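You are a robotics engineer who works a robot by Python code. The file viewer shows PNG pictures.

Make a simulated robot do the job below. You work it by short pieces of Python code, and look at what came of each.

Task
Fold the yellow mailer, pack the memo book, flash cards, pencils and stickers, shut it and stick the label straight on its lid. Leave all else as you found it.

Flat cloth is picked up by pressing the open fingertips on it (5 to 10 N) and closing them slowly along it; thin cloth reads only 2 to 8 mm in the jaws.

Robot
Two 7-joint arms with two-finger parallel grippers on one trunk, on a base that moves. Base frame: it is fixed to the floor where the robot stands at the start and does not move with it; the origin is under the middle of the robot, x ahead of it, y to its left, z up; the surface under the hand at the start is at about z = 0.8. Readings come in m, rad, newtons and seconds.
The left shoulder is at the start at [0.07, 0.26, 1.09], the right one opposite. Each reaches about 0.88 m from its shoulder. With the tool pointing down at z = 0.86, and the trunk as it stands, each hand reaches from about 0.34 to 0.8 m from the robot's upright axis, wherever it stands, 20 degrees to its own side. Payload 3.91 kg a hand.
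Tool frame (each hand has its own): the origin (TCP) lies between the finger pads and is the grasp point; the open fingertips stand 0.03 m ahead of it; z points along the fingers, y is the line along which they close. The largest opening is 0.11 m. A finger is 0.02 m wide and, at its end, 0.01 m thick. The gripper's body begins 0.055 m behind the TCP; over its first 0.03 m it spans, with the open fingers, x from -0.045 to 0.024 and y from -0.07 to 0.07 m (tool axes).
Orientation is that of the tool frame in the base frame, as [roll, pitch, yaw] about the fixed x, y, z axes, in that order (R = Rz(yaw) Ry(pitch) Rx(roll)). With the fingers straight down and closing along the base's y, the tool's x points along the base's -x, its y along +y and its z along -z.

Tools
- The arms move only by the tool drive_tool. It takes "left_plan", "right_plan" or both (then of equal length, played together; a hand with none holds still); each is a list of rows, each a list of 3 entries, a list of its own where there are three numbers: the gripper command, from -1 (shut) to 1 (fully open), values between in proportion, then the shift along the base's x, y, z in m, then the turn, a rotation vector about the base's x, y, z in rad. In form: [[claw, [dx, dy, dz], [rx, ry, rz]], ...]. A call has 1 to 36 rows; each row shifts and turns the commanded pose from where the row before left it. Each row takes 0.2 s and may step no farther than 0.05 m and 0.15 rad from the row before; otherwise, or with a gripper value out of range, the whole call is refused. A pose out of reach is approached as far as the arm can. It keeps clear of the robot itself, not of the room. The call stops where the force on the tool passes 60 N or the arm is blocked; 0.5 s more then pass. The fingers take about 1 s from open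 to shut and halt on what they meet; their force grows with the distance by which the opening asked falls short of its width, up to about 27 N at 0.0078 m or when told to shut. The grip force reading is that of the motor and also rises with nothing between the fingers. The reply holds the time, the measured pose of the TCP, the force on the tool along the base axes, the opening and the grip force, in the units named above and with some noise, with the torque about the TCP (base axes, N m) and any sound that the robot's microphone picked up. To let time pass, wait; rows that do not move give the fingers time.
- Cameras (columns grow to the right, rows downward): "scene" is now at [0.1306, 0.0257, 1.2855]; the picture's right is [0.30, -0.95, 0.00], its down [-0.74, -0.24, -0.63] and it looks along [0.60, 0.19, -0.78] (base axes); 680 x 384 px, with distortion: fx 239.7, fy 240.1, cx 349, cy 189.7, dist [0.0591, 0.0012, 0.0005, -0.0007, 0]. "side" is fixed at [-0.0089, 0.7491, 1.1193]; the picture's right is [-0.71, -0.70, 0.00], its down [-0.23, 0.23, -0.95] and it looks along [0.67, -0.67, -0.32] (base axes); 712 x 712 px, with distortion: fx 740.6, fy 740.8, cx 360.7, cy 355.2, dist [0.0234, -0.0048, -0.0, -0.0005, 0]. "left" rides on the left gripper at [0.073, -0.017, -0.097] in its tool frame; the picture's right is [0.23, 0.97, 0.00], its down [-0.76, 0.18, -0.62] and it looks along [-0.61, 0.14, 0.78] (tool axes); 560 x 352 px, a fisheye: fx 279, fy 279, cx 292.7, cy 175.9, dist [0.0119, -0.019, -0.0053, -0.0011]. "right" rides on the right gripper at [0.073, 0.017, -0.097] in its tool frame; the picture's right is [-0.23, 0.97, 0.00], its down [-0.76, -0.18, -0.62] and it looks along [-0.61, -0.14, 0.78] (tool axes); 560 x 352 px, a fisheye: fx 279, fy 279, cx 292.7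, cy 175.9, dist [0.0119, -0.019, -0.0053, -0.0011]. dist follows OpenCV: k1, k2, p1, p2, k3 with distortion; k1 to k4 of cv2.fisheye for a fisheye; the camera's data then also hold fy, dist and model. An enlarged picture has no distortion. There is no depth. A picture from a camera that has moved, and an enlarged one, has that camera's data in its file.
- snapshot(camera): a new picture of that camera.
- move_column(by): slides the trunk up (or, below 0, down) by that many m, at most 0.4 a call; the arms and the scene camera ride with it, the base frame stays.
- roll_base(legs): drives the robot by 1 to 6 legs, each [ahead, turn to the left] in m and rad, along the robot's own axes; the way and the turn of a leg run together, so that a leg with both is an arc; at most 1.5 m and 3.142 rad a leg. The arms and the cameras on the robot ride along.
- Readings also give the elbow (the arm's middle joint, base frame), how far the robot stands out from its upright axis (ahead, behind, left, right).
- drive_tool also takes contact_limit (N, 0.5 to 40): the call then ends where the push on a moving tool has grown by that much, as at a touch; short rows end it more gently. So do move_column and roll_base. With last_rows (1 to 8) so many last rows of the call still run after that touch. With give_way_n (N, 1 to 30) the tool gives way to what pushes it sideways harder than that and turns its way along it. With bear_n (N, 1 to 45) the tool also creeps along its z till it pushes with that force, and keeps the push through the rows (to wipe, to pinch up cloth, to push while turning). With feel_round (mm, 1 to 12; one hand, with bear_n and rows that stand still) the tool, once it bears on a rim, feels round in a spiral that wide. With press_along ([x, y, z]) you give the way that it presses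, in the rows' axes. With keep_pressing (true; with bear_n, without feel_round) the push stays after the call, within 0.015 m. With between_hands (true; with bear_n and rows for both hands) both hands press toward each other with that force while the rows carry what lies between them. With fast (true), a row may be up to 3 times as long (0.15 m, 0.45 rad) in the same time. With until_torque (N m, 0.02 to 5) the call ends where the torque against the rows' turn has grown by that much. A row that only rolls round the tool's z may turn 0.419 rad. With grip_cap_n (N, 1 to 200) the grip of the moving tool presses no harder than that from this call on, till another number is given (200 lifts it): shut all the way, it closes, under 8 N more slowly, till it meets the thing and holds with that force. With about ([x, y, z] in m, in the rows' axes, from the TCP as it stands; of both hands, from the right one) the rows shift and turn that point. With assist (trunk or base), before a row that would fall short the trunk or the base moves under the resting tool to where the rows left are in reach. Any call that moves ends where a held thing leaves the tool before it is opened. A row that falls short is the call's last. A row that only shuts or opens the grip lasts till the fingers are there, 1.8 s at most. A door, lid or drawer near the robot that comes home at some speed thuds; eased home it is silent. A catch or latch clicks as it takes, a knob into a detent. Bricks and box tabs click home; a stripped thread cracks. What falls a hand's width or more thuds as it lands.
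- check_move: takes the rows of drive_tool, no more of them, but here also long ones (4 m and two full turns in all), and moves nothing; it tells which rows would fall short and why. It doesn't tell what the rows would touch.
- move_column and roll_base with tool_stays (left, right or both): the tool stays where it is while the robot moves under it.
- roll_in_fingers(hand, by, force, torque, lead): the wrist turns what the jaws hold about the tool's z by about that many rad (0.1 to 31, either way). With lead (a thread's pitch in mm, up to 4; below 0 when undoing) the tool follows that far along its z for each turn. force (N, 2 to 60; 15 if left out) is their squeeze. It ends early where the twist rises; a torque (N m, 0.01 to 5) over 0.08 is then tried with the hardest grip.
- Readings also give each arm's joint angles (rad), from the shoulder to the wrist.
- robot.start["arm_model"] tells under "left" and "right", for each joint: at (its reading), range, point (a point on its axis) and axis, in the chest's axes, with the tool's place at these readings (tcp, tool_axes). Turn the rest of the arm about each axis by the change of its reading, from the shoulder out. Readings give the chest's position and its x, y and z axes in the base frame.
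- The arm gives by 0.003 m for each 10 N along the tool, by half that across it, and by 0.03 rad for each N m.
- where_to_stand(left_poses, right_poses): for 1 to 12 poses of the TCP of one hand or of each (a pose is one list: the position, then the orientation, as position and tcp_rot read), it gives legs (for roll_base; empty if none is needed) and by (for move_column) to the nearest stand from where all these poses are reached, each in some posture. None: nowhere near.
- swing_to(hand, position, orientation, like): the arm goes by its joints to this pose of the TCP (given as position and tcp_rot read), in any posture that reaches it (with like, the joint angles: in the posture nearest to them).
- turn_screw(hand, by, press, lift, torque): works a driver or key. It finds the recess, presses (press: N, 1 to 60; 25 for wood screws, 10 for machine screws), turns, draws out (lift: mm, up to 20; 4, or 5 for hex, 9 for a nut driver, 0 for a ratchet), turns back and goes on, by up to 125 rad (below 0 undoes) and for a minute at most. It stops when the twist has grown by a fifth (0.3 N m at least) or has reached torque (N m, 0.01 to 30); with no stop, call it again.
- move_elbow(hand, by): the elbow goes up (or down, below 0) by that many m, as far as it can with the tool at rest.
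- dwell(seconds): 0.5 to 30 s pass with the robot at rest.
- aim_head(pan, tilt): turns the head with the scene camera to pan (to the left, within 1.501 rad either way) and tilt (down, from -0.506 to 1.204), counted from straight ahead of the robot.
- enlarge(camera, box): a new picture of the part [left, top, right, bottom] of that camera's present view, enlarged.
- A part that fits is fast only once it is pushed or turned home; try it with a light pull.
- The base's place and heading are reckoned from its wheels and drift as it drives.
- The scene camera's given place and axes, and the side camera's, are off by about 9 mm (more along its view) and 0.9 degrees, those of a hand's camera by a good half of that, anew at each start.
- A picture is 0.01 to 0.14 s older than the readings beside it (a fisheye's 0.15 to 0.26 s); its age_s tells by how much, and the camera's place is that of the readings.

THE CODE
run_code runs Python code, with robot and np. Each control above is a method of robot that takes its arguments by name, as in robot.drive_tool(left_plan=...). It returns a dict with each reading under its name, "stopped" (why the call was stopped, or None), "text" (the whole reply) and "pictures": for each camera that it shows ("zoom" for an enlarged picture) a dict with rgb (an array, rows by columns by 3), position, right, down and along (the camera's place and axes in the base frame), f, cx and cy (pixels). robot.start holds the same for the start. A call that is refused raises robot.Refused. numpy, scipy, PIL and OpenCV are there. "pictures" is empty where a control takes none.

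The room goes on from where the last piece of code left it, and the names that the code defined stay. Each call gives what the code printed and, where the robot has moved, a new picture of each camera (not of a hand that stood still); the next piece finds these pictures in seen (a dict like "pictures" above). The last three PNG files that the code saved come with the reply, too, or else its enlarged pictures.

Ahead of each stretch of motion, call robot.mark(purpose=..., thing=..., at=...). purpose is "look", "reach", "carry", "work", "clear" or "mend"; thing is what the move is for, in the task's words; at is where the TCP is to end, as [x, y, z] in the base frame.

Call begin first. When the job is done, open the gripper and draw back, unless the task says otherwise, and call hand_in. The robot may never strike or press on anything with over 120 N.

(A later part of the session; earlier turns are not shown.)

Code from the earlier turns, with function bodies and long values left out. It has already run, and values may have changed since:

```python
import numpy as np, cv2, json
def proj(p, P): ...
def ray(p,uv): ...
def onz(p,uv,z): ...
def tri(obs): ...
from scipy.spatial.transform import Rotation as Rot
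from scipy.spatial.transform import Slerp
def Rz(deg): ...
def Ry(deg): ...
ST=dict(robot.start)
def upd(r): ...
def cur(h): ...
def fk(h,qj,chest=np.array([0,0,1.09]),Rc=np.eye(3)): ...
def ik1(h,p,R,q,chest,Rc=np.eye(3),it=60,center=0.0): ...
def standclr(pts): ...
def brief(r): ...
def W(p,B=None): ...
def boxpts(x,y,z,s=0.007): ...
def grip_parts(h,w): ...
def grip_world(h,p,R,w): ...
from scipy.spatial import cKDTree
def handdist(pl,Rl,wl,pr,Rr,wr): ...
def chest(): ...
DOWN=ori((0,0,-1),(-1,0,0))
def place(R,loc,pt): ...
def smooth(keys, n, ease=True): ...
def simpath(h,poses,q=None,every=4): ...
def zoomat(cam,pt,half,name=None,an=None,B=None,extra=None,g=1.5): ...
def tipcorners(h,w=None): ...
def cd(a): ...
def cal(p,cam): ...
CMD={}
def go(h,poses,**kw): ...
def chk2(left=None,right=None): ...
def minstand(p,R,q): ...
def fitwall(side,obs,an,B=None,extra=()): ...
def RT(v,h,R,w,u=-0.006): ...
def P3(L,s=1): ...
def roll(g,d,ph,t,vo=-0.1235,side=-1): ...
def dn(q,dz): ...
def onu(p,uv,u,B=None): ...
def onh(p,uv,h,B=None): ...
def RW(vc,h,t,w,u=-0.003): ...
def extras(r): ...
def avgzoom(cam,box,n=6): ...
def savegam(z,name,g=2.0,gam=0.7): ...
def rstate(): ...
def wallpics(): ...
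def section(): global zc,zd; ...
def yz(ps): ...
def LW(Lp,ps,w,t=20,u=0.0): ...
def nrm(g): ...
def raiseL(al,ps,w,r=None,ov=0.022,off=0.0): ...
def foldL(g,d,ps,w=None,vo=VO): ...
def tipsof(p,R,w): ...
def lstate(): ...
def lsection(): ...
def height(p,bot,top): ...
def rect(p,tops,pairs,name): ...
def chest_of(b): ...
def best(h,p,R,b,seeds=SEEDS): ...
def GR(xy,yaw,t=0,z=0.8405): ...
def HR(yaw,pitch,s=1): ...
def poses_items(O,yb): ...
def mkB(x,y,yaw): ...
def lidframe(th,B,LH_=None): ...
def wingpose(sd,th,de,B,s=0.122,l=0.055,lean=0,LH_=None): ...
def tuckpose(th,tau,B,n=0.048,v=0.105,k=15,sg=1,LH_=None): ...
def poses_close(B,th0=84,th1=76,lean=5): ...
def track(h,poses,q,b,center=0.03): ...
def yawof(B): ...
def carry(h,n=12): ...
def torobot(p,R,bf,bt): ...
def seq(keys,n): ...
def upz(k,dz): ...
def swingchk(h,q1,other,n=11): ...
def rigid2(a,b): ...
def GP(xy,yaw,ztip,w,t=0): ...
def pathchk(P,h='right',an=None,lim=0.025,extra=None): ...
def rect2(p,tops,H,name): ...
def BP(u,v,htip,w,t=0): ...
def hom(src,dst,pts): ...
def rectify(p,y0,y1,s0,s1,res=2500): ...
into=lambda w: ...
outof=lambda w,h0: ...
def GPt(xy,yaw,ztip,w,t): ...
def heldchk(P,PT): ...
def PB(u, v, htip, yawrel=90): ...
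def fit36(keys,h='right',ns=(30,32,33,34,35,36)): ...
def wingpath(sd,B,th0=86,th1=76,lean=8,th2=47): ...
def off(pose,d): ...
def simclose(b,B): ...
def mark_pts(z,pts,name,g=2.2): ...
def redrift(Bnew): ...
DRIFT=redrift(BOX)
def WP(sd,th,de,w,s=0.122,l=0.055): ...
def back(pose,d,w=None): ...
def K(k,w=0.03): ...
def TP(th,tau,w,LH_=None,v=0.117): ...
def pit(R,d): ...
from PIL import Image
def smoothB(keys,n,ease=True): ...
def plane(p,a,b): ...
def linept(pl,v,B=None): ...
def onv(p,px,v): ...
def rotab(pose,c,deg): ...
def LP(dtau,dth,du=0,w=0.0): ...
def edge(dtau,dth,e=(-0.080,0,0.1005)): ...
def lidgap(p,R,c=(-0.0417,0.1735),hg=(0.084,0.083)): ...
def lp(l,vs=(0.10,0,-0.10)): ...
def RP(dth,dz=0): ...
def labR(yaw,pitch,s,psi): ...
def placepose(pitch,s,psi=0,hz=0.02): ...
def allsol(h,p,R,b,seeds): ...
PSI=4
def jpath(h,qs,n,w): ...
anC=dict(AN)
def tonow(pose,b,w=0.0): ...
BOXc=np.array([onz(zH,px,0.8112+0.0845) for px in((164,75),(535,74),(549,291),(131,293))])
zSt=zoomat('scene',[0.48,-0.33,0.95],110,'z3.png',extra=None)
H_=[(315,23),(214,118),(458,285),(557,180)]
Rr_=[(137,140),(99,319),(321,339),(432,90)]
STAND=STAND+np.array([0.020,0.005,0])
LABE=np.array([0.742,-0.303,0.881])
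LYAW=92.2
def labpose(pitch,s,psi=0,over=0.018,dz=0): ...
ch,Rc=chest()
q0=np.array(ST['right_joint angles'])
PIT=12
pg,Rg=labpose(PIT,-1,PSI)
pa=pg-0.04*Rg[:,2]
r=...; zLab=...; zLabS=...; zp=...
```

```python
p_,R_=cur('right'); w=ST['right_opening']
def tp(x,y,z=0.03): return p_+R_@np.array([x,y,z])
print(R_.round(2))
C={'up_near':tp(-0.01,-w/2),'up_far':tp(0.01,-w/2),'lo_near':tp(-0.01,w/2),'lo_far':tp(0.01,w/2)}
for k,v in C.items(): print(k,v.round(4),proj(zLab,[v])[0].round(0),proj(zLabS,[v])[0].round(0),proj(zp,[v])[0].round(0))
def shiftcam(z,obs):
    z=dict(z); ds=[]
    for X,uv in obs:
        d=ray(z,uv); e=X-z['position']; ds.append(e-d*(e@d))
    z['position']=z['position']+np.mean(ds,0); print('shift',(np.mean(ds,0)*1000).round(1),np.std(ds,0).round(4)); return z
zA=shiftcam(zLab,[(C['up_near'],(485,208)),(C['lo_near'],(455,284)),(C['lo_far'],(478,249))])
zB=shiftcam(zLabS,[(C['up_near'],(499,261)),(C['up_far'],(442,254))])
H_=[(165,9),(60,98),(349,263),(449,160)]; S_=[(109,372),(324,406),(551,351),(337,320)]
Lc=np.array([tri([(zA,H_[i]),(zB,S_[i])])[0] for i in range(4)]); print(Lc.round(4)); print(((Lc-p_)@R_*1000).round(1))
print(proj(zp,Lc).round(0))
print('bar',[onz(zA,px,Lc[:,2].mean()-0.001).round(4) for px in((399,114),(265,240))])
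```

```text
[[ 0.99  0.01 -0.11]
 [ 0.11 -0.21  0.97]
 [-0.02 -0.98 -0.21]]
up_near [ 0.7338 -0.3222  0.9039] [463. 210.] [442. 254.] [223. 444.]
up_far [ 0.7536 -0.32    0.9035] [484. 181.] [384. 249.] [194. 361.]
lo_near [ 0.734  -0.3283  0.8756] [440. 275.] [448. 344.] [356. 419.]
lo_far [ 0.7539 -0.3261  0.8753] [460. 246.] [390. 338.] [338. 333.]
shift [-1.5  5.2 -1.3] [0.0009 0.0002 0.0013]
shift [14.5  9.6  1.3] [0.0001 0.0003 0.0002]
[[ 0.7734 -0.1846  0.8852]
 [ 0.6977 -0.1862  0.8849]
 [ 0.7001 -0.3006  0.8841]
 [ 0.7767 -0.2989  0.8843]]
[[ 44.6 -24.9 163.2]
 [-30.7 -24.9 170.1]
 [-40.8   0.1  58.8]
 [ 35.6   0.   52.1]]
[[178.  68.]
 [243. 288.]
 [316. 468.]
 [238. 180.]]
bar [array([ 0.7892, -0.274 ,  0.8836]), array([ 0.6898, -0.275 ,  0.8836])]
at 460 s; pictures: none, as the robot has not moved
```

```python
LABE=(Lc[2]+Lc[3])/2; LABE[2]=0.8838; dl=(Lc[0]+Lc[1]-Lc[2]-Lc[3]); LYAW=np.degrees(np.arctan2(dl[1],dl[0])); print(LABE,LYAW)
PIT=9
pg,Rg=labpose(PIT,-1,PSI,over=0.0185,dz=0.001)
err=CMD['right'][0]-p_; print(err); pg=pg+err*np.array([0.7,0.7,0.7])
P=smooth([CMD['right']+(0.03,),(pg,Rg,0.018)],5)
print(chk2(right=P))
robot.mark(purpose='reach',thing='label',at=[float(a) for a in pg])
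r=go('right',P+[(pg,Rg,0.0)],grip_cap_n=20)
zp=zoomat('right',LABE+[0,0.02,0],90,'z1.png',g=1.2)
zLab=zoomat('scene',[0.74,-0.27,0.88],40,'z2.png',g=1.2)
zLabS=zoomat('side',[0.725,-0.27,0.88],62,'z3.png',g=1.3)
```

```text
[ 0.7384 -0.2998  0.8838] 91.4416122681351
[ 0.0017  0.0002 -0.0004]
every row is in reach
stopped: None
right [ 0.7406 -0.3098  0.8912] err mm [-1.4  0.8  2. ] rot err [ 0.3 -0.1 -0.2] open 0.0 gf 27.3
   left F [-0.8, 0.7, 0.6] T [0.03, -0.02, 0.03] q [ 1.77  0.62 -2.18  2.29 -0.71 -0.7  -0.69] elb [-0.13  0.09  1.26] 
   right F [-0.8, -0.6, 4.0] T [0.17, 0.03, -0.14] q [ 0.88  0.97 -1.35  0.96  0.17  0.85 -0.31] elb [ 0.55 -0.68  1.06]
at 462 s; pictures: scene, right, side, z1.png, z2.png, z3.png
```

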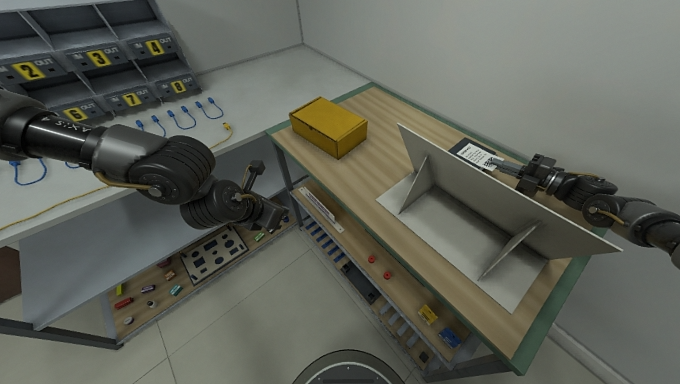

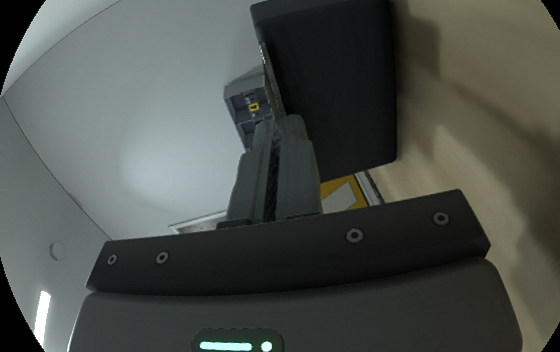

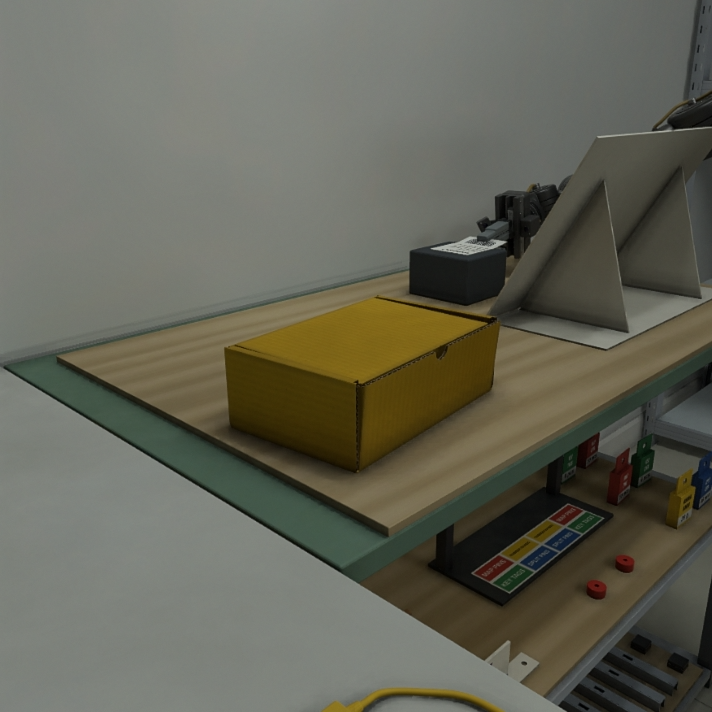

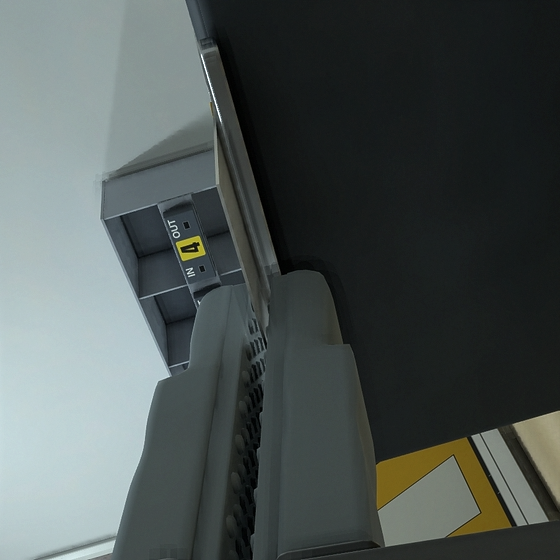

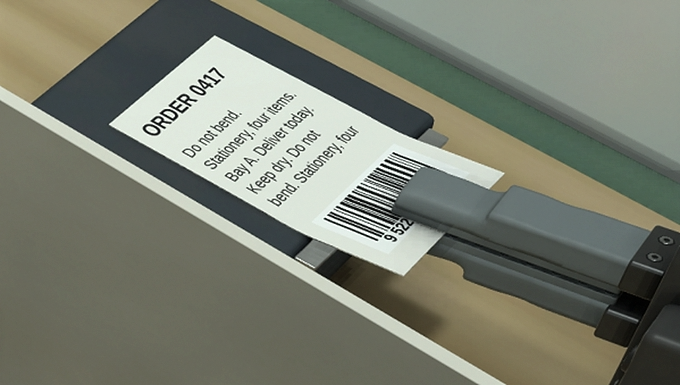

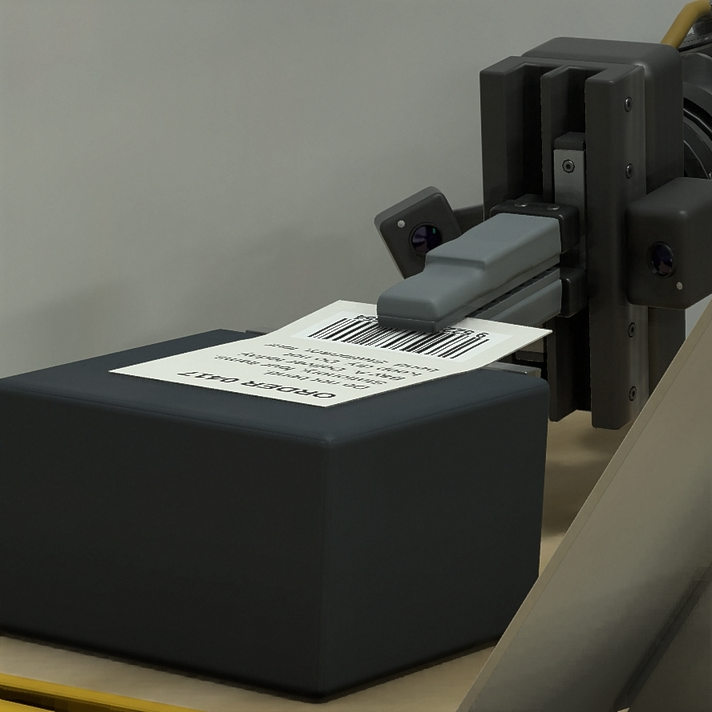

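```python
dy_=np.array([np.cos(np.radians(LYAW)),np.sin(np.radians(LYAW)),0])
P=[(pg+[0,0,z]+dy_*f,Rg,0.0) for z,f in((0.008,0.0003),(0.016,0.0025),(0.024,0.005),(0.032,0.007),(0.040,0.009))]
print(chk2(right=P))
robot.mark(purpose='work',thing='label',at=[float(a) for a in P[-1][0]])
r=go('right',P,contact_limit=12)
print(r.get('sound'))
zp=zoomat('right',LABE+[0,0.05,0.02],110,'z1.png',g=1.2)
zLab=zoomat('scene',[0.74,-0.26,0.90],40,'z2.png',g=1.2)
zLabS=zoomat('side',[0.725,-0.26,0.90],62,'z3.png',g=1.3)
```

```text
every row is in reach
stopped: None
right [ 0.7419 -0.302   0.9278] err mm [ 0.1 -0.4 -1.4] rot err [-0.   0.  -0.1] open 0.0 gf 27.2
   left F [0.3, -0.1, -0.2] T [-0.01, -0.02, 0.0] q [ 1.77  0.62 -2.18  2.29 -0.71 -0.7  -0.69] elb [-0.13  0.09  1.26] 
   right F [0.5, 0.8, -0.3] T [0.01, 0.01, -0.01] q [ 0.95  1.03 -1.36  1.06  0.11  0.78 -0.3 ] elb [ 0.56 -0.69  1.08] 
None
at 464 s; pictures: scene, right, side, z1.png, z2.png, z3.png
```

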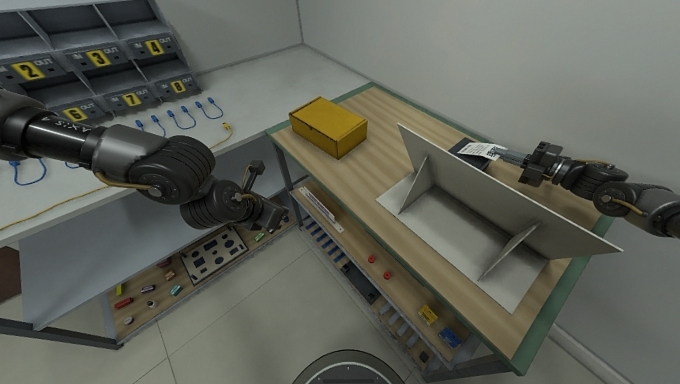

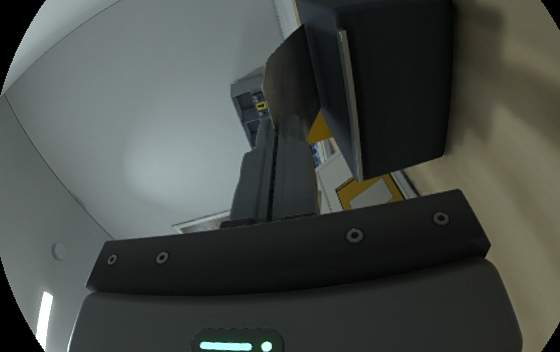

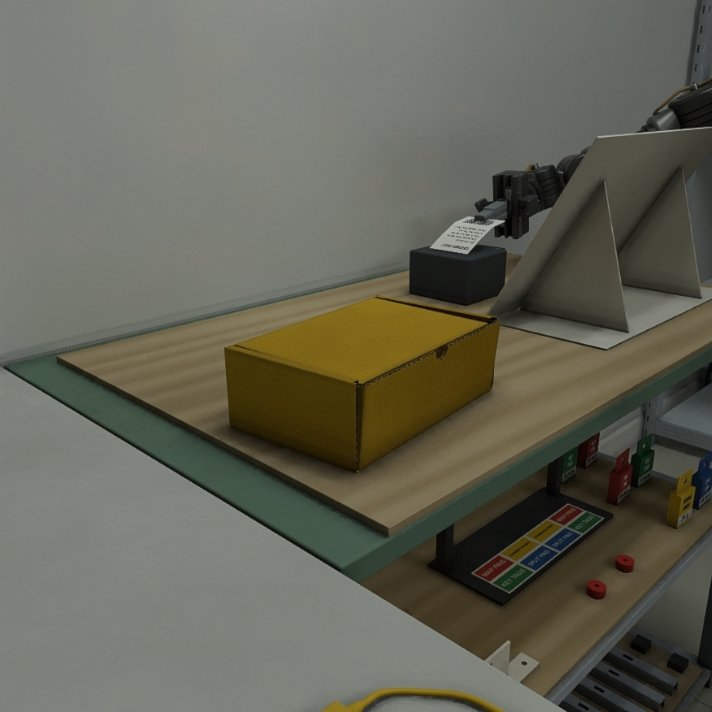

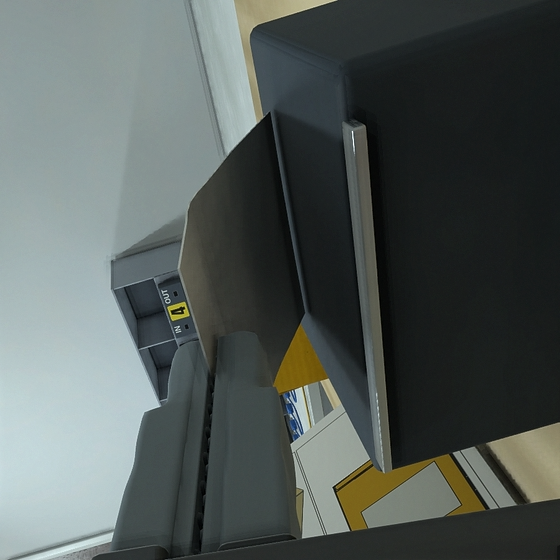

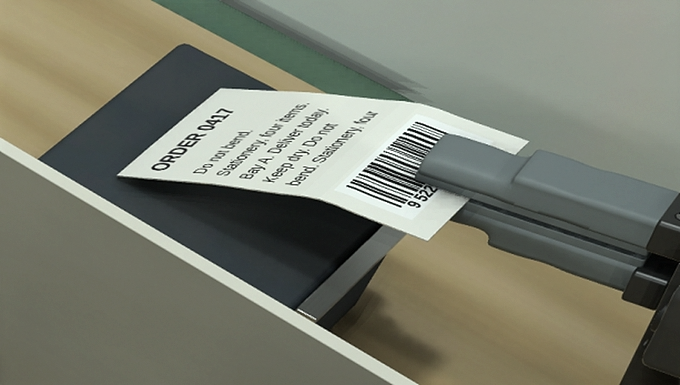

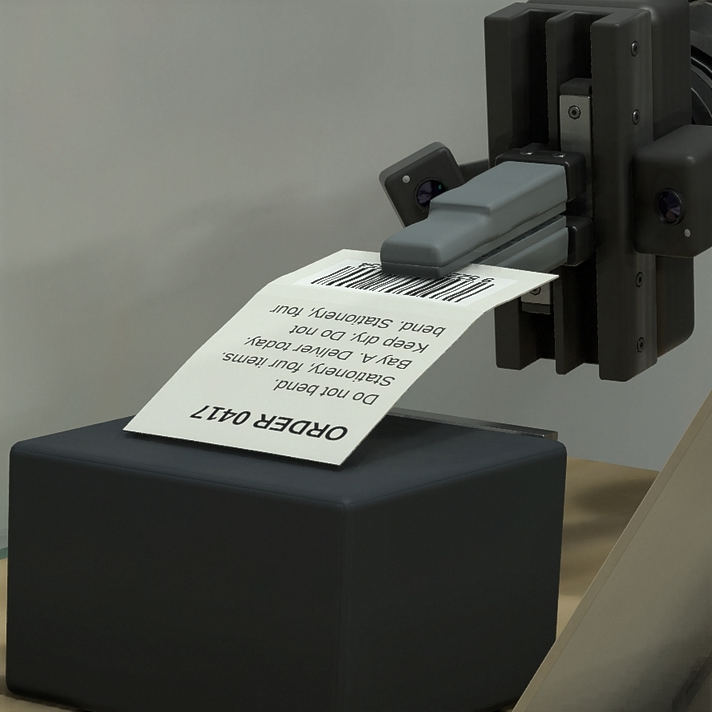

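```python
ph=cal(robot.snapshot(camera='scene')['pictures']['scene'],'scene')
print('shelf foot',[onz(ph,px,0.80).round(2) for px in((200,93),(140,108),(65,122))],'counter edge',[onz(ph,px,0.80).round(3) for px in((265,131),(10,240))])
zH=zoomat('scene',W([0,0,0.05]),50,'z1.png')
ch,Rc=chest(); chU=ch+[0,0,0.21]; bU=(ch[0],ch[1],0.864,chU[2]); bN=(ch[0],ch[1],0.864,ch[2])
p_,R_=CMD['right']; pU=p_+[0,0,0.21]
Rcar=Rc@labR(10,PIT,-1,PSI); pcar=chU+Rc@np.array([0.52,-0.15,-0.22]); print(pcar)
Rm=Slerp([0,1],Rot.from_matrix([R_,Rcar]))
keys=[(pU,R_,0),(pU+[-0.03,0.01,0.07],Rm(0.05).as_matrix(),0),(np.array([0.56,-0.24,1.245]),Rm(0.55).as_matrix(),0),(pcar,Rcar,0)]
PC=smooth(keys,18)
w_,out=track('right',[a[:2] for a in PC],np.array(ST['right_joint angles']),bU); print(w_)
tr_=cKDTree(STAND)
lab_loc=np.array([[x,y,z] for x in(-0.045,0.045) for y,z in((0,0.01),(0,0.05),(0.03,0.12))])
for i in range(0,18,2):
    X=np.vstack(list(grip_world('right',*PC[i]).values())); Lw=lab_loc@PC[i][1].T+PC[i][0]
    print(i,PC[i][0].round(3),out[i][0].round(2),out[i][1].round(2),round(out[i][2],3),'hand',tr_.query(X)[0].min().round(3),'label',tr_.query(Lw)[0].min().round(3))
print(chk2(right=[torobot(a[0],a[1],bU,bN)+(0.0,) for a in PC]))
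print(handdist(cur('left')[0]+[0,0,0.21],cur('left')[1],0,pcar,Rcar,0))
```

```text
shelf foot [array([0.25, 0.88, 0.8 ]), array([0.02, 0.9 , 0.8 ]), array([-0.21,  0.94,  0.8 ])] counter edge [array([0.336, 0.432, 0.8  ]), array([-0.372,  0.418,  0.8  ])]
[ 0.4142 -0.2121  1.1989]
[0.18  0.091 0.   ]
0 [ 0.738 -0.3    1.154] [ 0.96  1.07 -1.36  1.13  0.09  0.74 -0.3 ] [ 0.56 -0.7   1.3 ] 0.268 hand 0.22 label 0.212
2 [ 0.725 -0.296  1.191] [ 1.    1.13 -1.34  1.29  0.03  0.63 -0.29] [ 0.56 -0.72  1.32] 0.287 hand 0.226 label 0.221
4 [ 0.701 -0.288  1.216] [ 1.    1.19 -1.3   1.48  0.01  0.46 -0.27] [ 0.56 -0.73  1.34] 0.289 hand 0.215 label 0.216
6 [ 0.657 -0.271  1.232] [ 0.97  1.22 -1.27  1.72  0.04  0.17 -0.26] [ 0.55 -0.75  1.34] 0.265 hand 0.18 label 0.195
8 [ 0.599 -0.251  1.243] [ 0.94  1.2  -1.26  1.96  0.07 -0.17 -0.27] [ 0.55 -0.74  1.33] 0.228 hand 0.141 label 0.168
10 [ 0.545 -0.236  1.244] [ 0.89  1.13 -1.25  2.14  0.15 -0.5  -0.36] [ 0.55 -0.72  1.31] 0.202 hand 0.116 label 0.144
12 [ 0.496 -0.226  1.235] [ 0.78  1.   -1.24  2.26  0.34 -0.76 -0.58] [ 0.54 -0.69  1.26] 0.173 hand 0.104 label 0.121
14 [ 0.456 -0.218  1.22 ] [ 0.61  0.8  -1.18  2.32  0.65 -0.9  -1.02] [ 0.51 -0.66  1.19] 0.131 hand 0.088 label 0.103
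16 [ 0.425 -0.213  1.205] [ 0.43  0.58 -1.08  2.33  0.89 -0.92 -1.45] [ 0.44 -0.63  1.12] 0.091 hand 0.084 label 0.092
every row is in reach
0.2349723717104529
at 464 s; pictures: scene, side, z1.png
```

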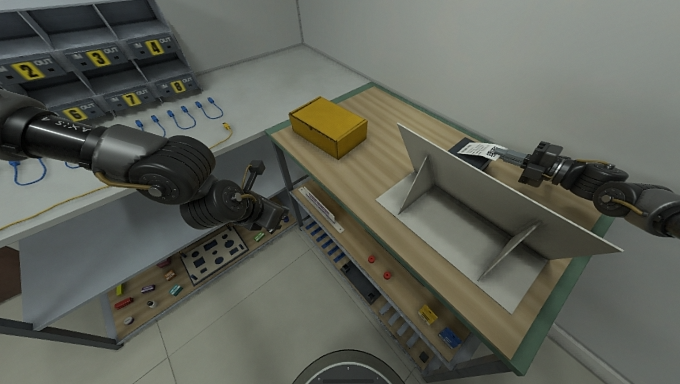

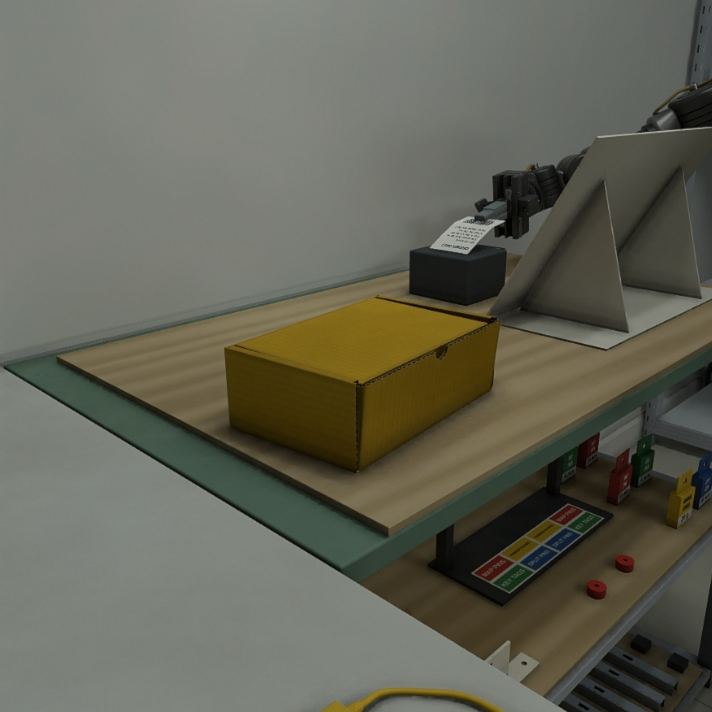

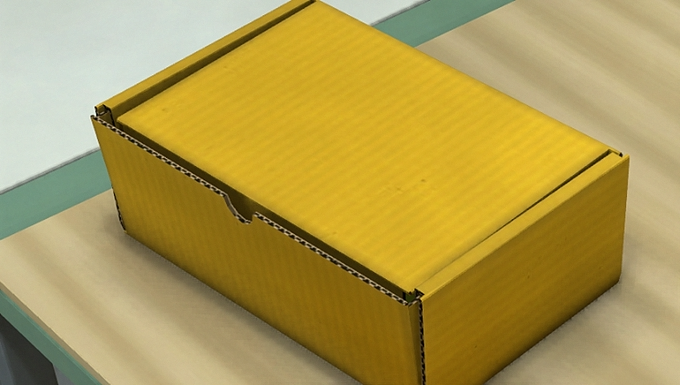

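```python
Rcar=Rc@labR(22,PIT,-1,PSI); pcar=chU+Rc@np.array([0.545,-0.23,-0.17]); print(pcar)
Rm=Slerp([0,1],Rot.from_matrix([R_,Rcar]))
keys=[(pU,R_,0),(pU+[-0.04,0.012,0.07],Rm(0.1).as_matrix(),0),(pcar,Rcar,0)]
PC=smooth(keys,13)
w_,out=track('right',[a[:2] for a in PC],np.array(ST['right_joint angles']),bU); print(w_,out[-1])
m=min(min(tr_.query(np.vstack(list(grip_world('right',*a).values())))[0].min(),tr_.query(lab_loc@a[1].T+a[0])[0].min()) for a in PC); print(m)
if w_[1]>0.15 and m>0.08:
    robot.mark(purpose='carry',thing='label',at=[float(a) for a in W([-0.07,-0.02,0.16])])
    r=upd(robot.move_column(by=0.21)); brief(r); CMD['left']=None; CMD['right']=None
    if r['stopped'] is None:
        p2,R2=cur('right'); keys[0]=(p2,R2,0); PC=smooth(keys,13); print(chk2(right=PC))
        r=go('right',PC)
        zLab=zoomat('scene',pcar+0.06*Rcar[:,2],70,'z1.png',g=1.1)
```

```text
[ 0.4911 -0.2454  1.2489]
[0.202 0.194 0.   ] (array([ 0.8098,  1.0924, -1.2408,  2.3111,  0.2523, -0.6887, -0.4913]), array([ 0.5481, -0.7177,  1.2882]), 0.19401134276903817)
0.11782028855388631
stopped: None
left [ 0.1469 -0.0332  1.1287] rot [ 3.136 -0.614  0.333] F [0.1, 0.3, 0.3] T [-0.01, -0.01, 0.01] open 0.0 gf 21.2
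    q [1.782, 0.614, -2.178, 2.295, -0.71, -0.689, -0.679] elbow [-0.1333, 0.0841, 1.4676]
right [ 0.7403 -0.3009  1.1373] rot [-1.728  0.011  0.092] F [0.4, -0.9, 0.3] T [-0.02, 0.02, -0.01] open 0.0 gf 27.0
    q [0.967, 1.033, -1.401, 1.07, 0.141, 0.778, -0.279] elbow [0.5585, -0.6852, 1.2962]
t 467.5 base [-0.0405, -0.512, 0.864] chest [-0.0386, -0.5078, 1.4159]
every row is in reach
stopped: None
right [ 0.4907 -0.2483  1.2476] err mm [-0.4 -2.9 -1.3] rot err [-0.2  0.2  0.1] open 0.0 gf 27.2
   left F [0.0, 0.2, -0.5] T [-0.01, -0.02, -0.02] q [ 1.78  0.61 -2.18  2.3  -0.71 -0.69 -0.68] elb [-0.13  0.08  1.47] 
   right F [-0.1, -0.4, 0.8] T [0.02, 0.0, 0.03] q [ 0.92  1.11 -1.37  2.31  0.29 -0.68 -0.47] elb [ 0.56 -0.72  1.3 ]
at 471 s; pictures: scene, right, left, side, z1.png
```

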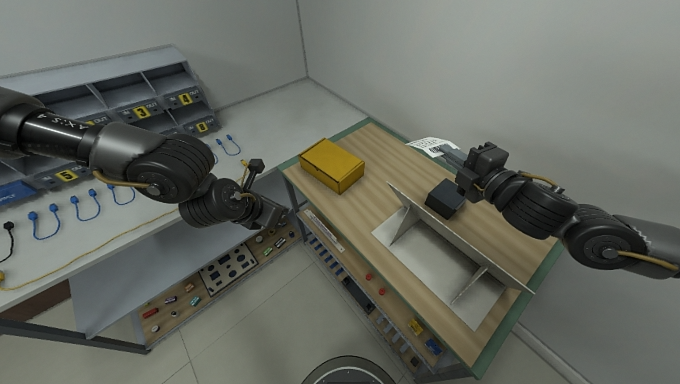

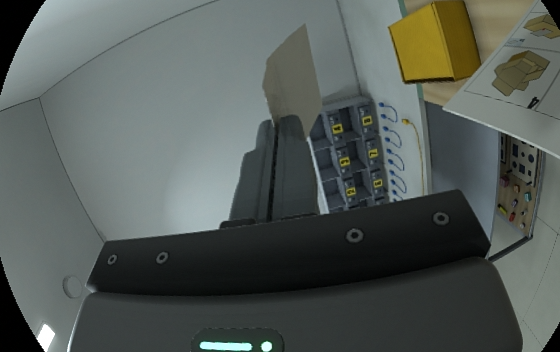

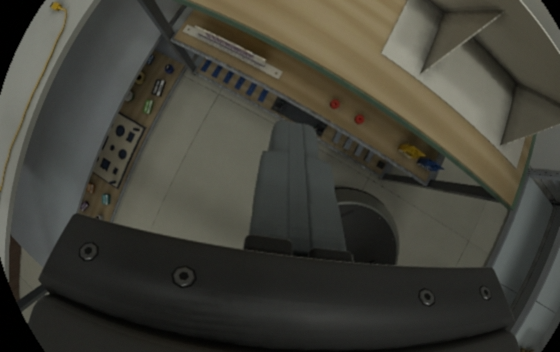

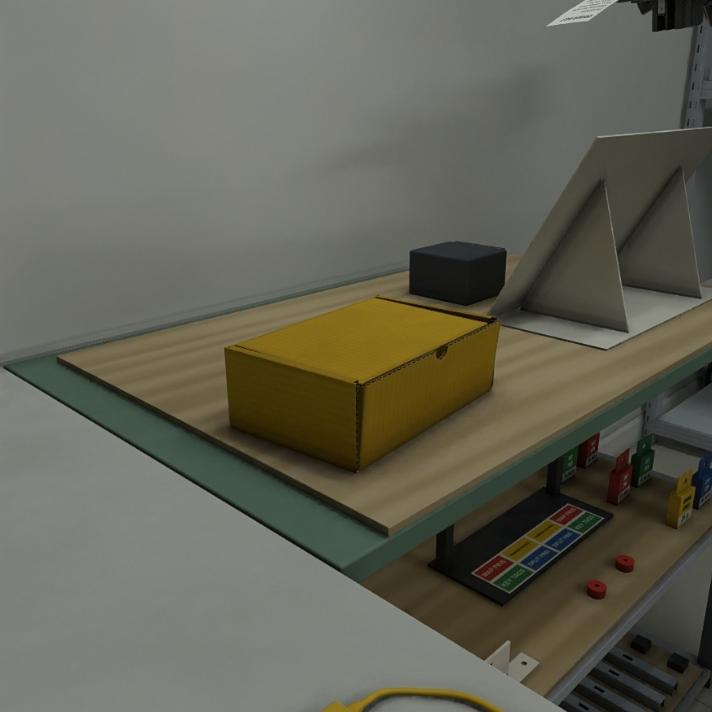

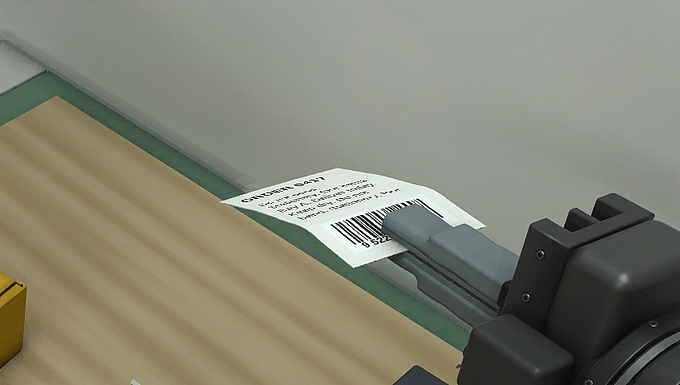

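```python
r=upd(robot.roll_base(legs=[[0,0.88]])); print(r['stopped'],r['robot x, y, heading'],r.get('sound'))
x,y,hd=r['robot x, y, heading']; tgt=np.array([-0.145,0.08]); d=tgt-[x,y]
mh=np.arctan2(d[1],d[0]); dh=2*(mh-hd); Ld=np.linalg.norm(d)*(1 if abs(dh)<1e-3 else (dh/2)/np.sin(dh/2))
legs=[[float(Ld),float(dh)],[0,float(0.14-hd-dh)]]; print(legs)
if r['stopped'] is None and abs(dh)<0.25:
    r=upd(robot.roll_base(legs=legs)); print(r['stopped'],r['robot x, y, heading'],r.get('sound'))
CMD['left']=None; CMD['right']=None
brief(r)
zH=zoomat('scene',W([0,0,0.06]),62,'z1.png')
```

```text
None [-0.0385, -0.5073, 1.753] None
[[0.5968789499101739, -0.005629422328227829], [0, -1.6073705776717722]]
None [-0.1437, 0.0868, 0.122] None
stopped: None
left [0.3127 0.3097 1.1297] rot [ 3.141 -0.613 -0.402] F [-0.3, -0.4, -0.3] T [-0.03, 0.0, 0.02] open 0.0 gf 20.9
    q [1.784, 0.614, -2.175, 2.299, -0.716, -0.689, -0.674] elbow [0.1866, 0.5857, 1.4682]
right [ 0.4251 -0.0792  1.2473] rot [-1.73   0.015 -0.991] F [0.3, 0.2, -0.1] T [0.01, 0.0, -0.02] open 0.0 gf 26.8
    q [0.911, 1.112, -1.368, 2.313, 0.295, -0.681, -0.469] elbow [0.1531, -0.4681, 1.3011]
t 481.1 base [-0.1437, 0.0868, 0.122] chest [-0.1437, 0.0844, 1.4169]
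at 481 s; pictures: scene, right, left, side, z1.png
```

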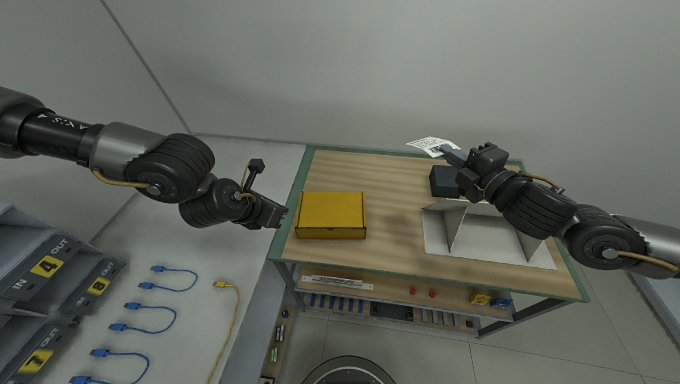

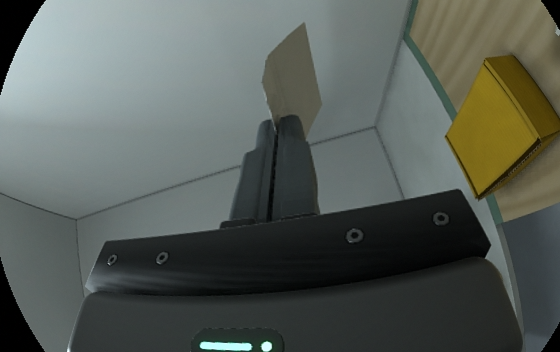

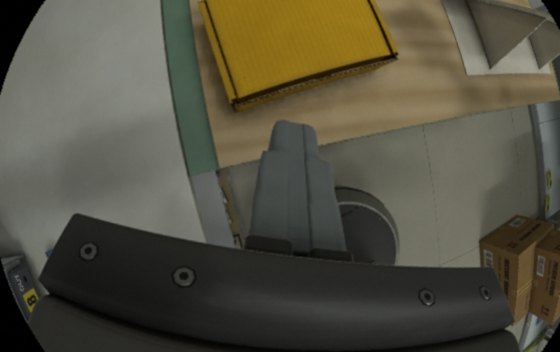

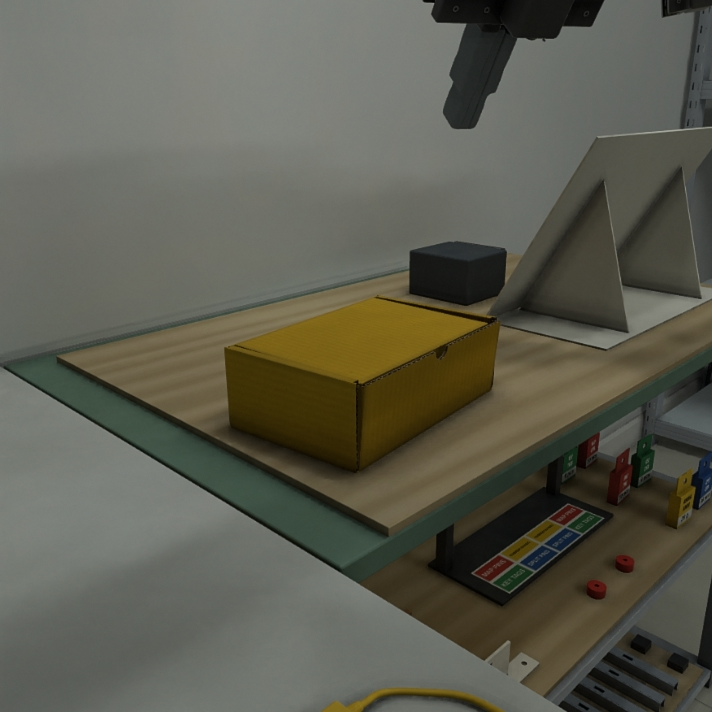

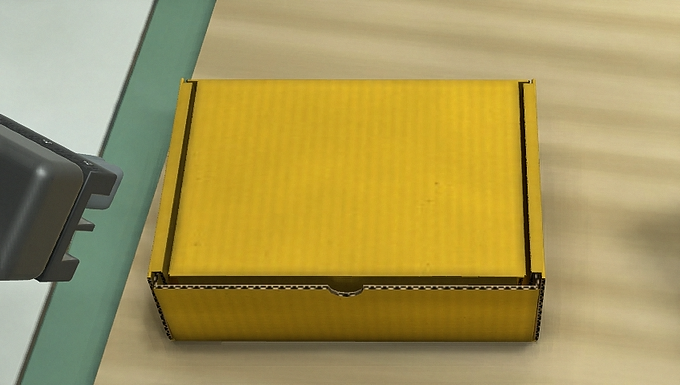

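```python
BOXn=np.array([onz(zH,px,0.8112+0.0845) for px in((181,80),(536,81),(545,274),(148,274))]); print(BOXn.round(4), np.linalg.norm(BOXn-np.roll(BOXn,1,0),axis=1).round(4), BOXn.mean(0))
def rigid2(A,B):
    a=A[:,:2]-A[:,:2].mean(0); b=B[:,:2]-B[:,:2].mean(0); an_=np.degrees(np.arctan2((a[:,0]*b[:,1]-a[:,1]*b[:,0]).sum(),(a*b).sum())); return an_,A.mean(0),B.mean(0)
Lm=np.array([[0.079,0.124,0],[0.079,-0.124,0],[-0.079,-0.124,0],[-0.079,0.124,0]])
yb=rigid2(Lm,BOXn)[0]; dyaw,ca,cb=rigid2(BOXc,BOXn); print(yb,dyaw,cb-ca)
BOX=mkB(cb[0]-0.002,cb[1]+0.003,yb)
STAND=(STAND-np.array([0.020,0.005,0])-ca)@Rz(dyaw).T+cb; print(STAND.min(0),STAND.max(0))
# side camera drift for this frame
D0=dict(DRIFT); cnew=Rz(dyaw)@(D0['c']+D0['t']-ca)+cb; DRIFT=dict(R=Rz(dyaw)@D0['R'],c=D0['c'],t=cnew-D0['c'])
zS=zoomat('side',cur('left')[0],70,'z2.png',extra=tipcorners('left'),an={} if False else None)
im=np.clip(zS['rgb']*1.8,0,255).astype(np.uint8).copy()
for uv in proj(zS,tipcorners('left')): cv2.circle(im,(int(uv[0]),int(uv[1])),2,(255,0,0),-1)
Image.fromarray(im).save('z2.png')
zL=zoomat('left',W([0,0,0.08]),130,'z3.png',an=anC)
zS2=zoomat('side',W([0,0,0.05]),170,'z1.png',an=anC)
```

```text
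[[0.5583 0.3516 0.8957]
 [0.5869 0.1043 0.8957]
 [0.4312 0.088  0.8957]
 [0.4023 0.3346 0.8957]] [0.1569 0.249  0.1565 0.2483] [0.4947 0.2196 0.8957]
6.484978184697975 0.22435284860451468 [ 0.0014 -0.0076  0.    ]
[ 0.4408 -0.5528  0.814 ] [ 0.5915 -0.1252  1.071 ]
at 481 s; pictures: z2.png, z3.png, z1.png
```

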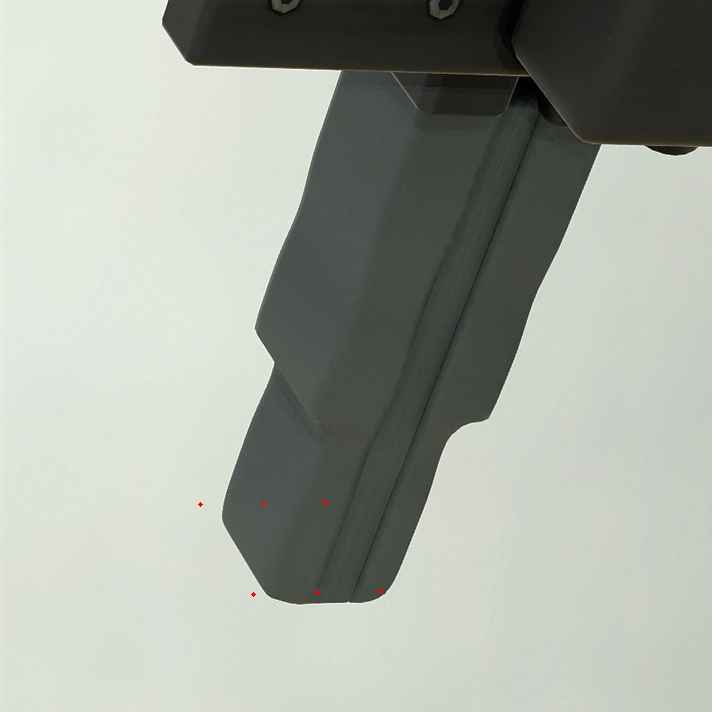

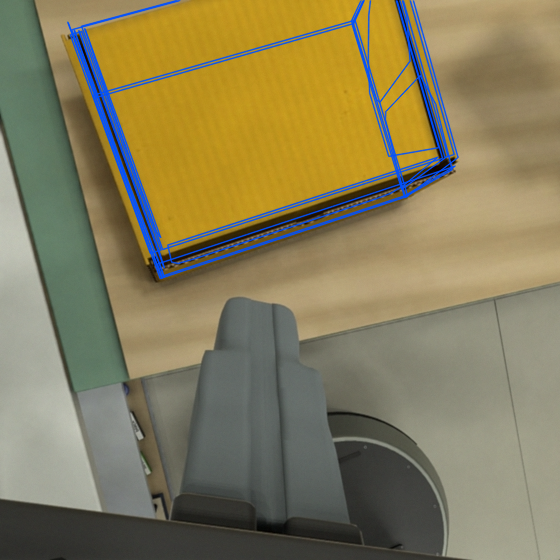

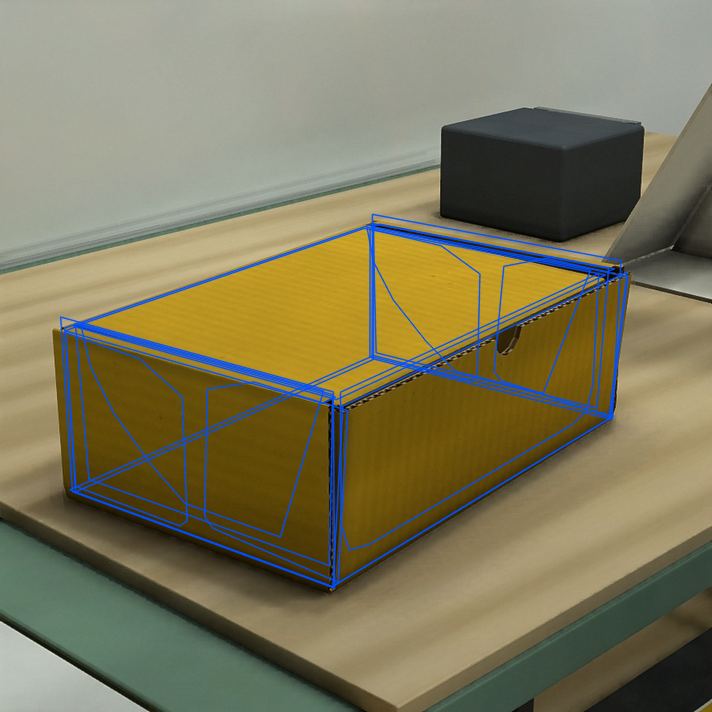

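```python
_gp0=grip_parts if '_gp0' not in globals() else _gp0
def grip_parts(h,w):
    o=_gp0(h,w); o['box2']=boxpts((-.064,-.024),(-.022,.022),(-.115,-.07),.01); return o
Ub=BOX['R'][:,0]; Vb=BOX['R'][:,1]
PIT2=13; VL=-0.0205
def RPl(u,h,pitch=PIT2,dv=0,dyaw=0,w=0.0):
    R=labR(yb+dyaw,pitch,-1,PSI); return (W([u,VL+dv,h])-0.03*R[:,2],R,w)
def LPr(u,h,t,yw=0,w=0.03,v=VL):
    R=Rz(yb+yw)@Ry(-t)@DOWN@Rz(180); return (place(R,[-0.01,0,0.03],W([u,v,h])),R,w)
ch,Rc=chest(); hd=0.122
for cz in(1.22,1.27,1.32):
    b=(ch[0],ch[1],hd,cz); bn=(ch[0],ch[1],hd,ch[2])
    keysR=[RPl(-0.03,0.15),RPl(-0.038,0.094),RPl(-0.075,0.096),RPl(-0.095,0.092),RPl(-0.09,0.07)]
    e,q,pts=ik1('right',*keysR[0][:2],np.array([0.5,0,-1.15,1.6,1.0,-0.7,-1.5]),*chest_of(b),it=40,center=0.03)
    w_,out=track('right',[a[:2] for a in keysR],q,b); print(cz,'R',w_,out[1][0].round(2),out[1][1].round(2),out[-1][0].round(2),out[-1][1].round(2))
    for t,yw in((15,0),(22,0),(15,-20),(22,-20)):
        keysL=[LPr(0.045,0.13,t,yw),LPr(0.045,0.083,t,yw),LPr(0.0,0.083,t,yw),LPr(-0.052,0.082,t,yw)]
        e,q,pts=ik1('left',*keysL[0][:2],np.array([1.3,0.2,-1.4,1.1,-0.9,-0.4,-1.3]),*chest_of(b),it=40,center=0.05)
        w_,out=track('left',[a[:2] for a in keysL],q,b,center=0.05)
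        print('   L',t,yw,w_,out[1][0].round(2),out[-1][0].round(2),'d tack %.3f'%handdist(*keysL[1],*keysR[1]),'d end %.3f'%handdist(*keysL[3],*keysR[4]))
```

```text
1.22 R [0.223 0.332 0.   ] [ 0.42 -0.13 -1.12  1.57  1.15 -0.65 -1.69] [ 0.11 -0.07  0.89] [ 0.25 -0.15 -1.11  1.66  1.16 -0.51 -1.79] [ 0.05 -0.07  0.86]
   L 15 0 [0.049 1.    0.   ] [ 1.5  -0.13 -1.53  0.56 -1.33 -0.24 -0.92] [ 1.57  0.07 -1.7   1.35 -1.36 -0.23 -0.31] d tack 0.056 d end 0.027
   L 22 0 [0.088 1.    0.   ] [ 1.49 -0.02 -1.56  0.89 -1.28 -0.37 -0.73] [ 1.57  0.1  -1.73  1.49 -1.34 -0.37 -0.2 ] d tack 0.043 d end 0.014
   L 15 -20 [0.115 1.    0.   ] [ 1.52 -0.07 -1.62  0.68 -1.26 -0.1  -1.19] [ 1.55  0.13 -1.68  1.39 -1.3  -0.2  -0.68] d tack 0.055 d end 0.026
   L 22 -20 [0.186 1.    0.   ] [ 1.49  0.06 -1.57  0.98 -1.18 -0.26 -1.07] [ 1.53  0.19 -1.66  1.54 -1.25 -0.36 -0.62] d tack 0.042 d end 0.014
1.27 R [0.281 0.332 0.   ] [ 0.4  -0.1  -1.16  1.44  1.08 -0.57 -1.51] [ 0.1  -0.08  0.93] [ 0.25 -0.11 -1.16  1.51  1.12 -0.46 -1.6 ] [ 0.05 -0.08  0.91]
   L 15 0 [0.082 1.    0.   ] [ 1.4  -0.16 -1.46  0.45 -1.25 -0.33 -1.04] [ 1.41  0.07 -1.59  1.26 -1.38 -0.39 -0.42] d tack 0.056 d end 0.027
   L 22 0 [0.11 1.   0.  ] [ 1.37 -0.03 -1.48  0.82 -1.21 -0.48 -0.85] [ 1.4   0.1  -1.62  1.4  -1.36 -0.53 -0.33] d tack 0.043 d end 0.014
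   L 15 -20 [0.174 1.    0.   ] [ 1.42 -0.1  -1.58  0.58 -1.2  -0.16 -1.29] [ 1.41  0.13 -1.61  1.32 -1.29 -0.33 -0.78] d tack 0.055 d end 0.026
   L 22 -20 [0.23 1.   0.  ] [ 1.38  0.05 -1.53  0.91 -1.12 -0.34 -1.17] [ 1.38  0.19 -1.59  1.47 -1.24 -0.48 -0.75] d tack 0.042 d end 0.014
1.32 R [0.297 0.332 0.   ] [ 0.38 -0.1  -1.18  1.27  1.02 -0.47 -1.34] [ 0.1  -0.08  0.98] [ 0.25 -0.1  -1.2   1.33  1.08 -0.38 -1.41] [ 0.05 -0.09  0.96]
   L 15 0 [0.1 1.  0. ] [ 1.3  -0.23 -1.29  0.23 -1.1  -0.46 -1.31] [ 1.25  0.06 -1.46  1.15 -1.37 -0.55 -0.58] d tack 0.056 d end 0.027
   L 22 0 [0.134 1.    0.   ] [ 1.26 -0.05 -1.42  0.71 -1.1  -0.55 -1.01] [ 1.22  0.1  -1.48  1.3  -1.33 -0.7  -0.51] d tack 0.043 d end 0.014
   L 15 -20 [0.208 1.    0.   ] [ 1.34 -0.17 -1.58  0.38 -1.11 -0.16 -1.43] [ 1.28  0.12 -1.53  1.22 -1.26 -0.44 -0.92] d tack 0.055 d end 0.026
   L 22 -20 [0.283 1.    0.   ] [ 1.29  0.02 -1.51  0.8  -1.03 -0.37 -1.29] [ 1.23  0.19 -1.51  1.37 -1.18 -0.59 -0.9 ] d tack 0.042 d end 0.014
at 481 s; pictures: none, as the robot has not moved
```

```python
CZ=1.29; b=(ch[0],ch[1],hd,CZ); bn=(ch[0],ch[1],hd,ch[2]); TL,YL=20,-25
brace=RPl(-0.089,0.068,pitch=9,dv=-0.005,dyaw=22)
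keysR=[RPl(-0.03,0.15),RPl(-0.038,0.094),RPl(-0.07,0.098,w=0.008),RPl(-0.098,0.092,pitch=11,dyaw=12),brace]
keysL=[LPr(0.045,0.16,TL,YL),LPr(0.042,0.083,TL,YL),LPr(0.0,0.083,TL,YL),LPr(-0.048,0.082,TL,YL)]
print('d tack %.3f'%handdist(*keysL[1],*keysR[1]),'d end %.3f'%handdist(*keysL[3],*brace),'d hover %.3f'%handdist(*keysL[0],*keysR[0]))
X=np.vstack(list(grip_world('right',*brace).values())); print('brace low',X[X[:,0]>0.28,2].min())
dzc=ch[2]-CZ
hovR=RPl(-0.035,0.16); hovL=LPr(0.045,0.19,TL,YL,v=0.05)
up=lambda a:(a[0]+[0,0,dzc],a[1],a[2])
pr,Rr=cur('right'); pl,Rl=cur('left')
PRt=smooth([(pr,Rr,0.0),up(hovR)],16); PLf=smooth([(pl,Rl,0.0),up(hovL)],16)
print(min(handdist(*a,*b_) for a,b_ in zip(PLf,PRt)))
print(chk2(left=PLf+[up(a) for a in keysL]+[up(keysL[-1])],right=PRt+[up(a) for a in keysR]))
pathchk(PRt,'right',anC,lim=0.001); pathchk(PLf,'left',anC,lim=0.001)
simpath('right',PRt+[up(a) for a in keysR],every=3); simpath('left',PLf+[up(a) for a in keysL],every=4)
```

```text
d tack 0.043 d end 0.019 d hover 0.049
brace low 0.8230644594350519
0.053135451409478465
every row is in reach
arm-stand,hand-stand,joint margin,err [0.217 0.118 0.206 0.   ] q [ 0.47 -0.1  -1.2   1.55  1.19 -0.69 -1.62] elb [ 0.13 -0.08  1.09] {}
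arm-stand,hand-stand,joint margin,err [0.473 0.373 0.246 0.   ] q [ 1.7   0.2  -1.9   1.16 -1.04  0.05 -1.01] elb [0.26 0.44 1.46] {}
2 e 0.000 [ 0.83  0.95 -1.35  2.29  0.43 -0.81 -0.66] elb [ 0.18 -0.43  1.26] wr [ 0.26 -0.14  1.26] stand 0.22
5 e 0.000 [ 0.68  0.67 -1.29  2.22  0.73 -0.93 -1.07] elb [ 0.19 -0.35  1.18] wr [ 0.26 -0.07  1.23] stand 0.22
8 e 0.000 [ 0.56  0.34 -1.24  2.04  1.04 -0.91 -1.49] elb [ 0.17 -0.24  1.11] wr [0.25 0.01 1.2 ] stand 0.24
11 e 0.000 [ 0.5   0.09 -1.23  1.81  1.16 -0.8  -1.63] elb [ 0.15 -0.15  1.09] wr [0.25 0.09 1.17] stand 0.28
14 e 0.000 [ 0.47 -0.07 -1.21  1.6   1.19 -0.71 -1.63] elb [ 0.13 -0.09  1.09] wr [0.25 0.15 1.15] stand 0.31
17 e 0.000 [ 0.41 -0.09 -1.21  1.37  1.08 -0.56 -1.42] elb [ 0.11 -0.08  1.08] wr [0.25 0.16 1.08] stand 0.33
20 e 0.000 [ 0.39  0.23 -1.33  1.59  0.74 -0.4  -1.17] elb [ 0.11 -0.2   1.07] wr [0.22 0.07 1.04] stand 0.29
3 e 0.000 [ 1.75  0.58 -2.05  2.13 -0.83 -0.53 -0.68] elb [0.2  0.57 1.46] wr [0.26 0.34 1.3 ] 
7 e 0.000 [ 1.73  0.48 -1.95  1.84 -0.91 -0.3  -0.75] elb [0.22 0.54 1.46] wr [0.34 0.33 1.31] 
11 e 0.000 [ 1.71  0.33 -1.91  1.47 -0.99 -0.09 -0.88] elb [0.24 0.49 1.46] wr [0.42 0.31 1.33] 
15 e 0.000 [ 1.7   0.2  -1.9   1.16 -1.04  0.05 -1.01] elb [0.26 0.44 1.46] wr [0.47 0.3  1.34] 
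19 e 0.000 [ 1.49  0.15 -1.86  1.42 -1.02 -0.29 -0.78] elb [0.26 0.43 1.38] wr [0.38 0.22 1.23]
at 481 s; pictures: scene, side
```

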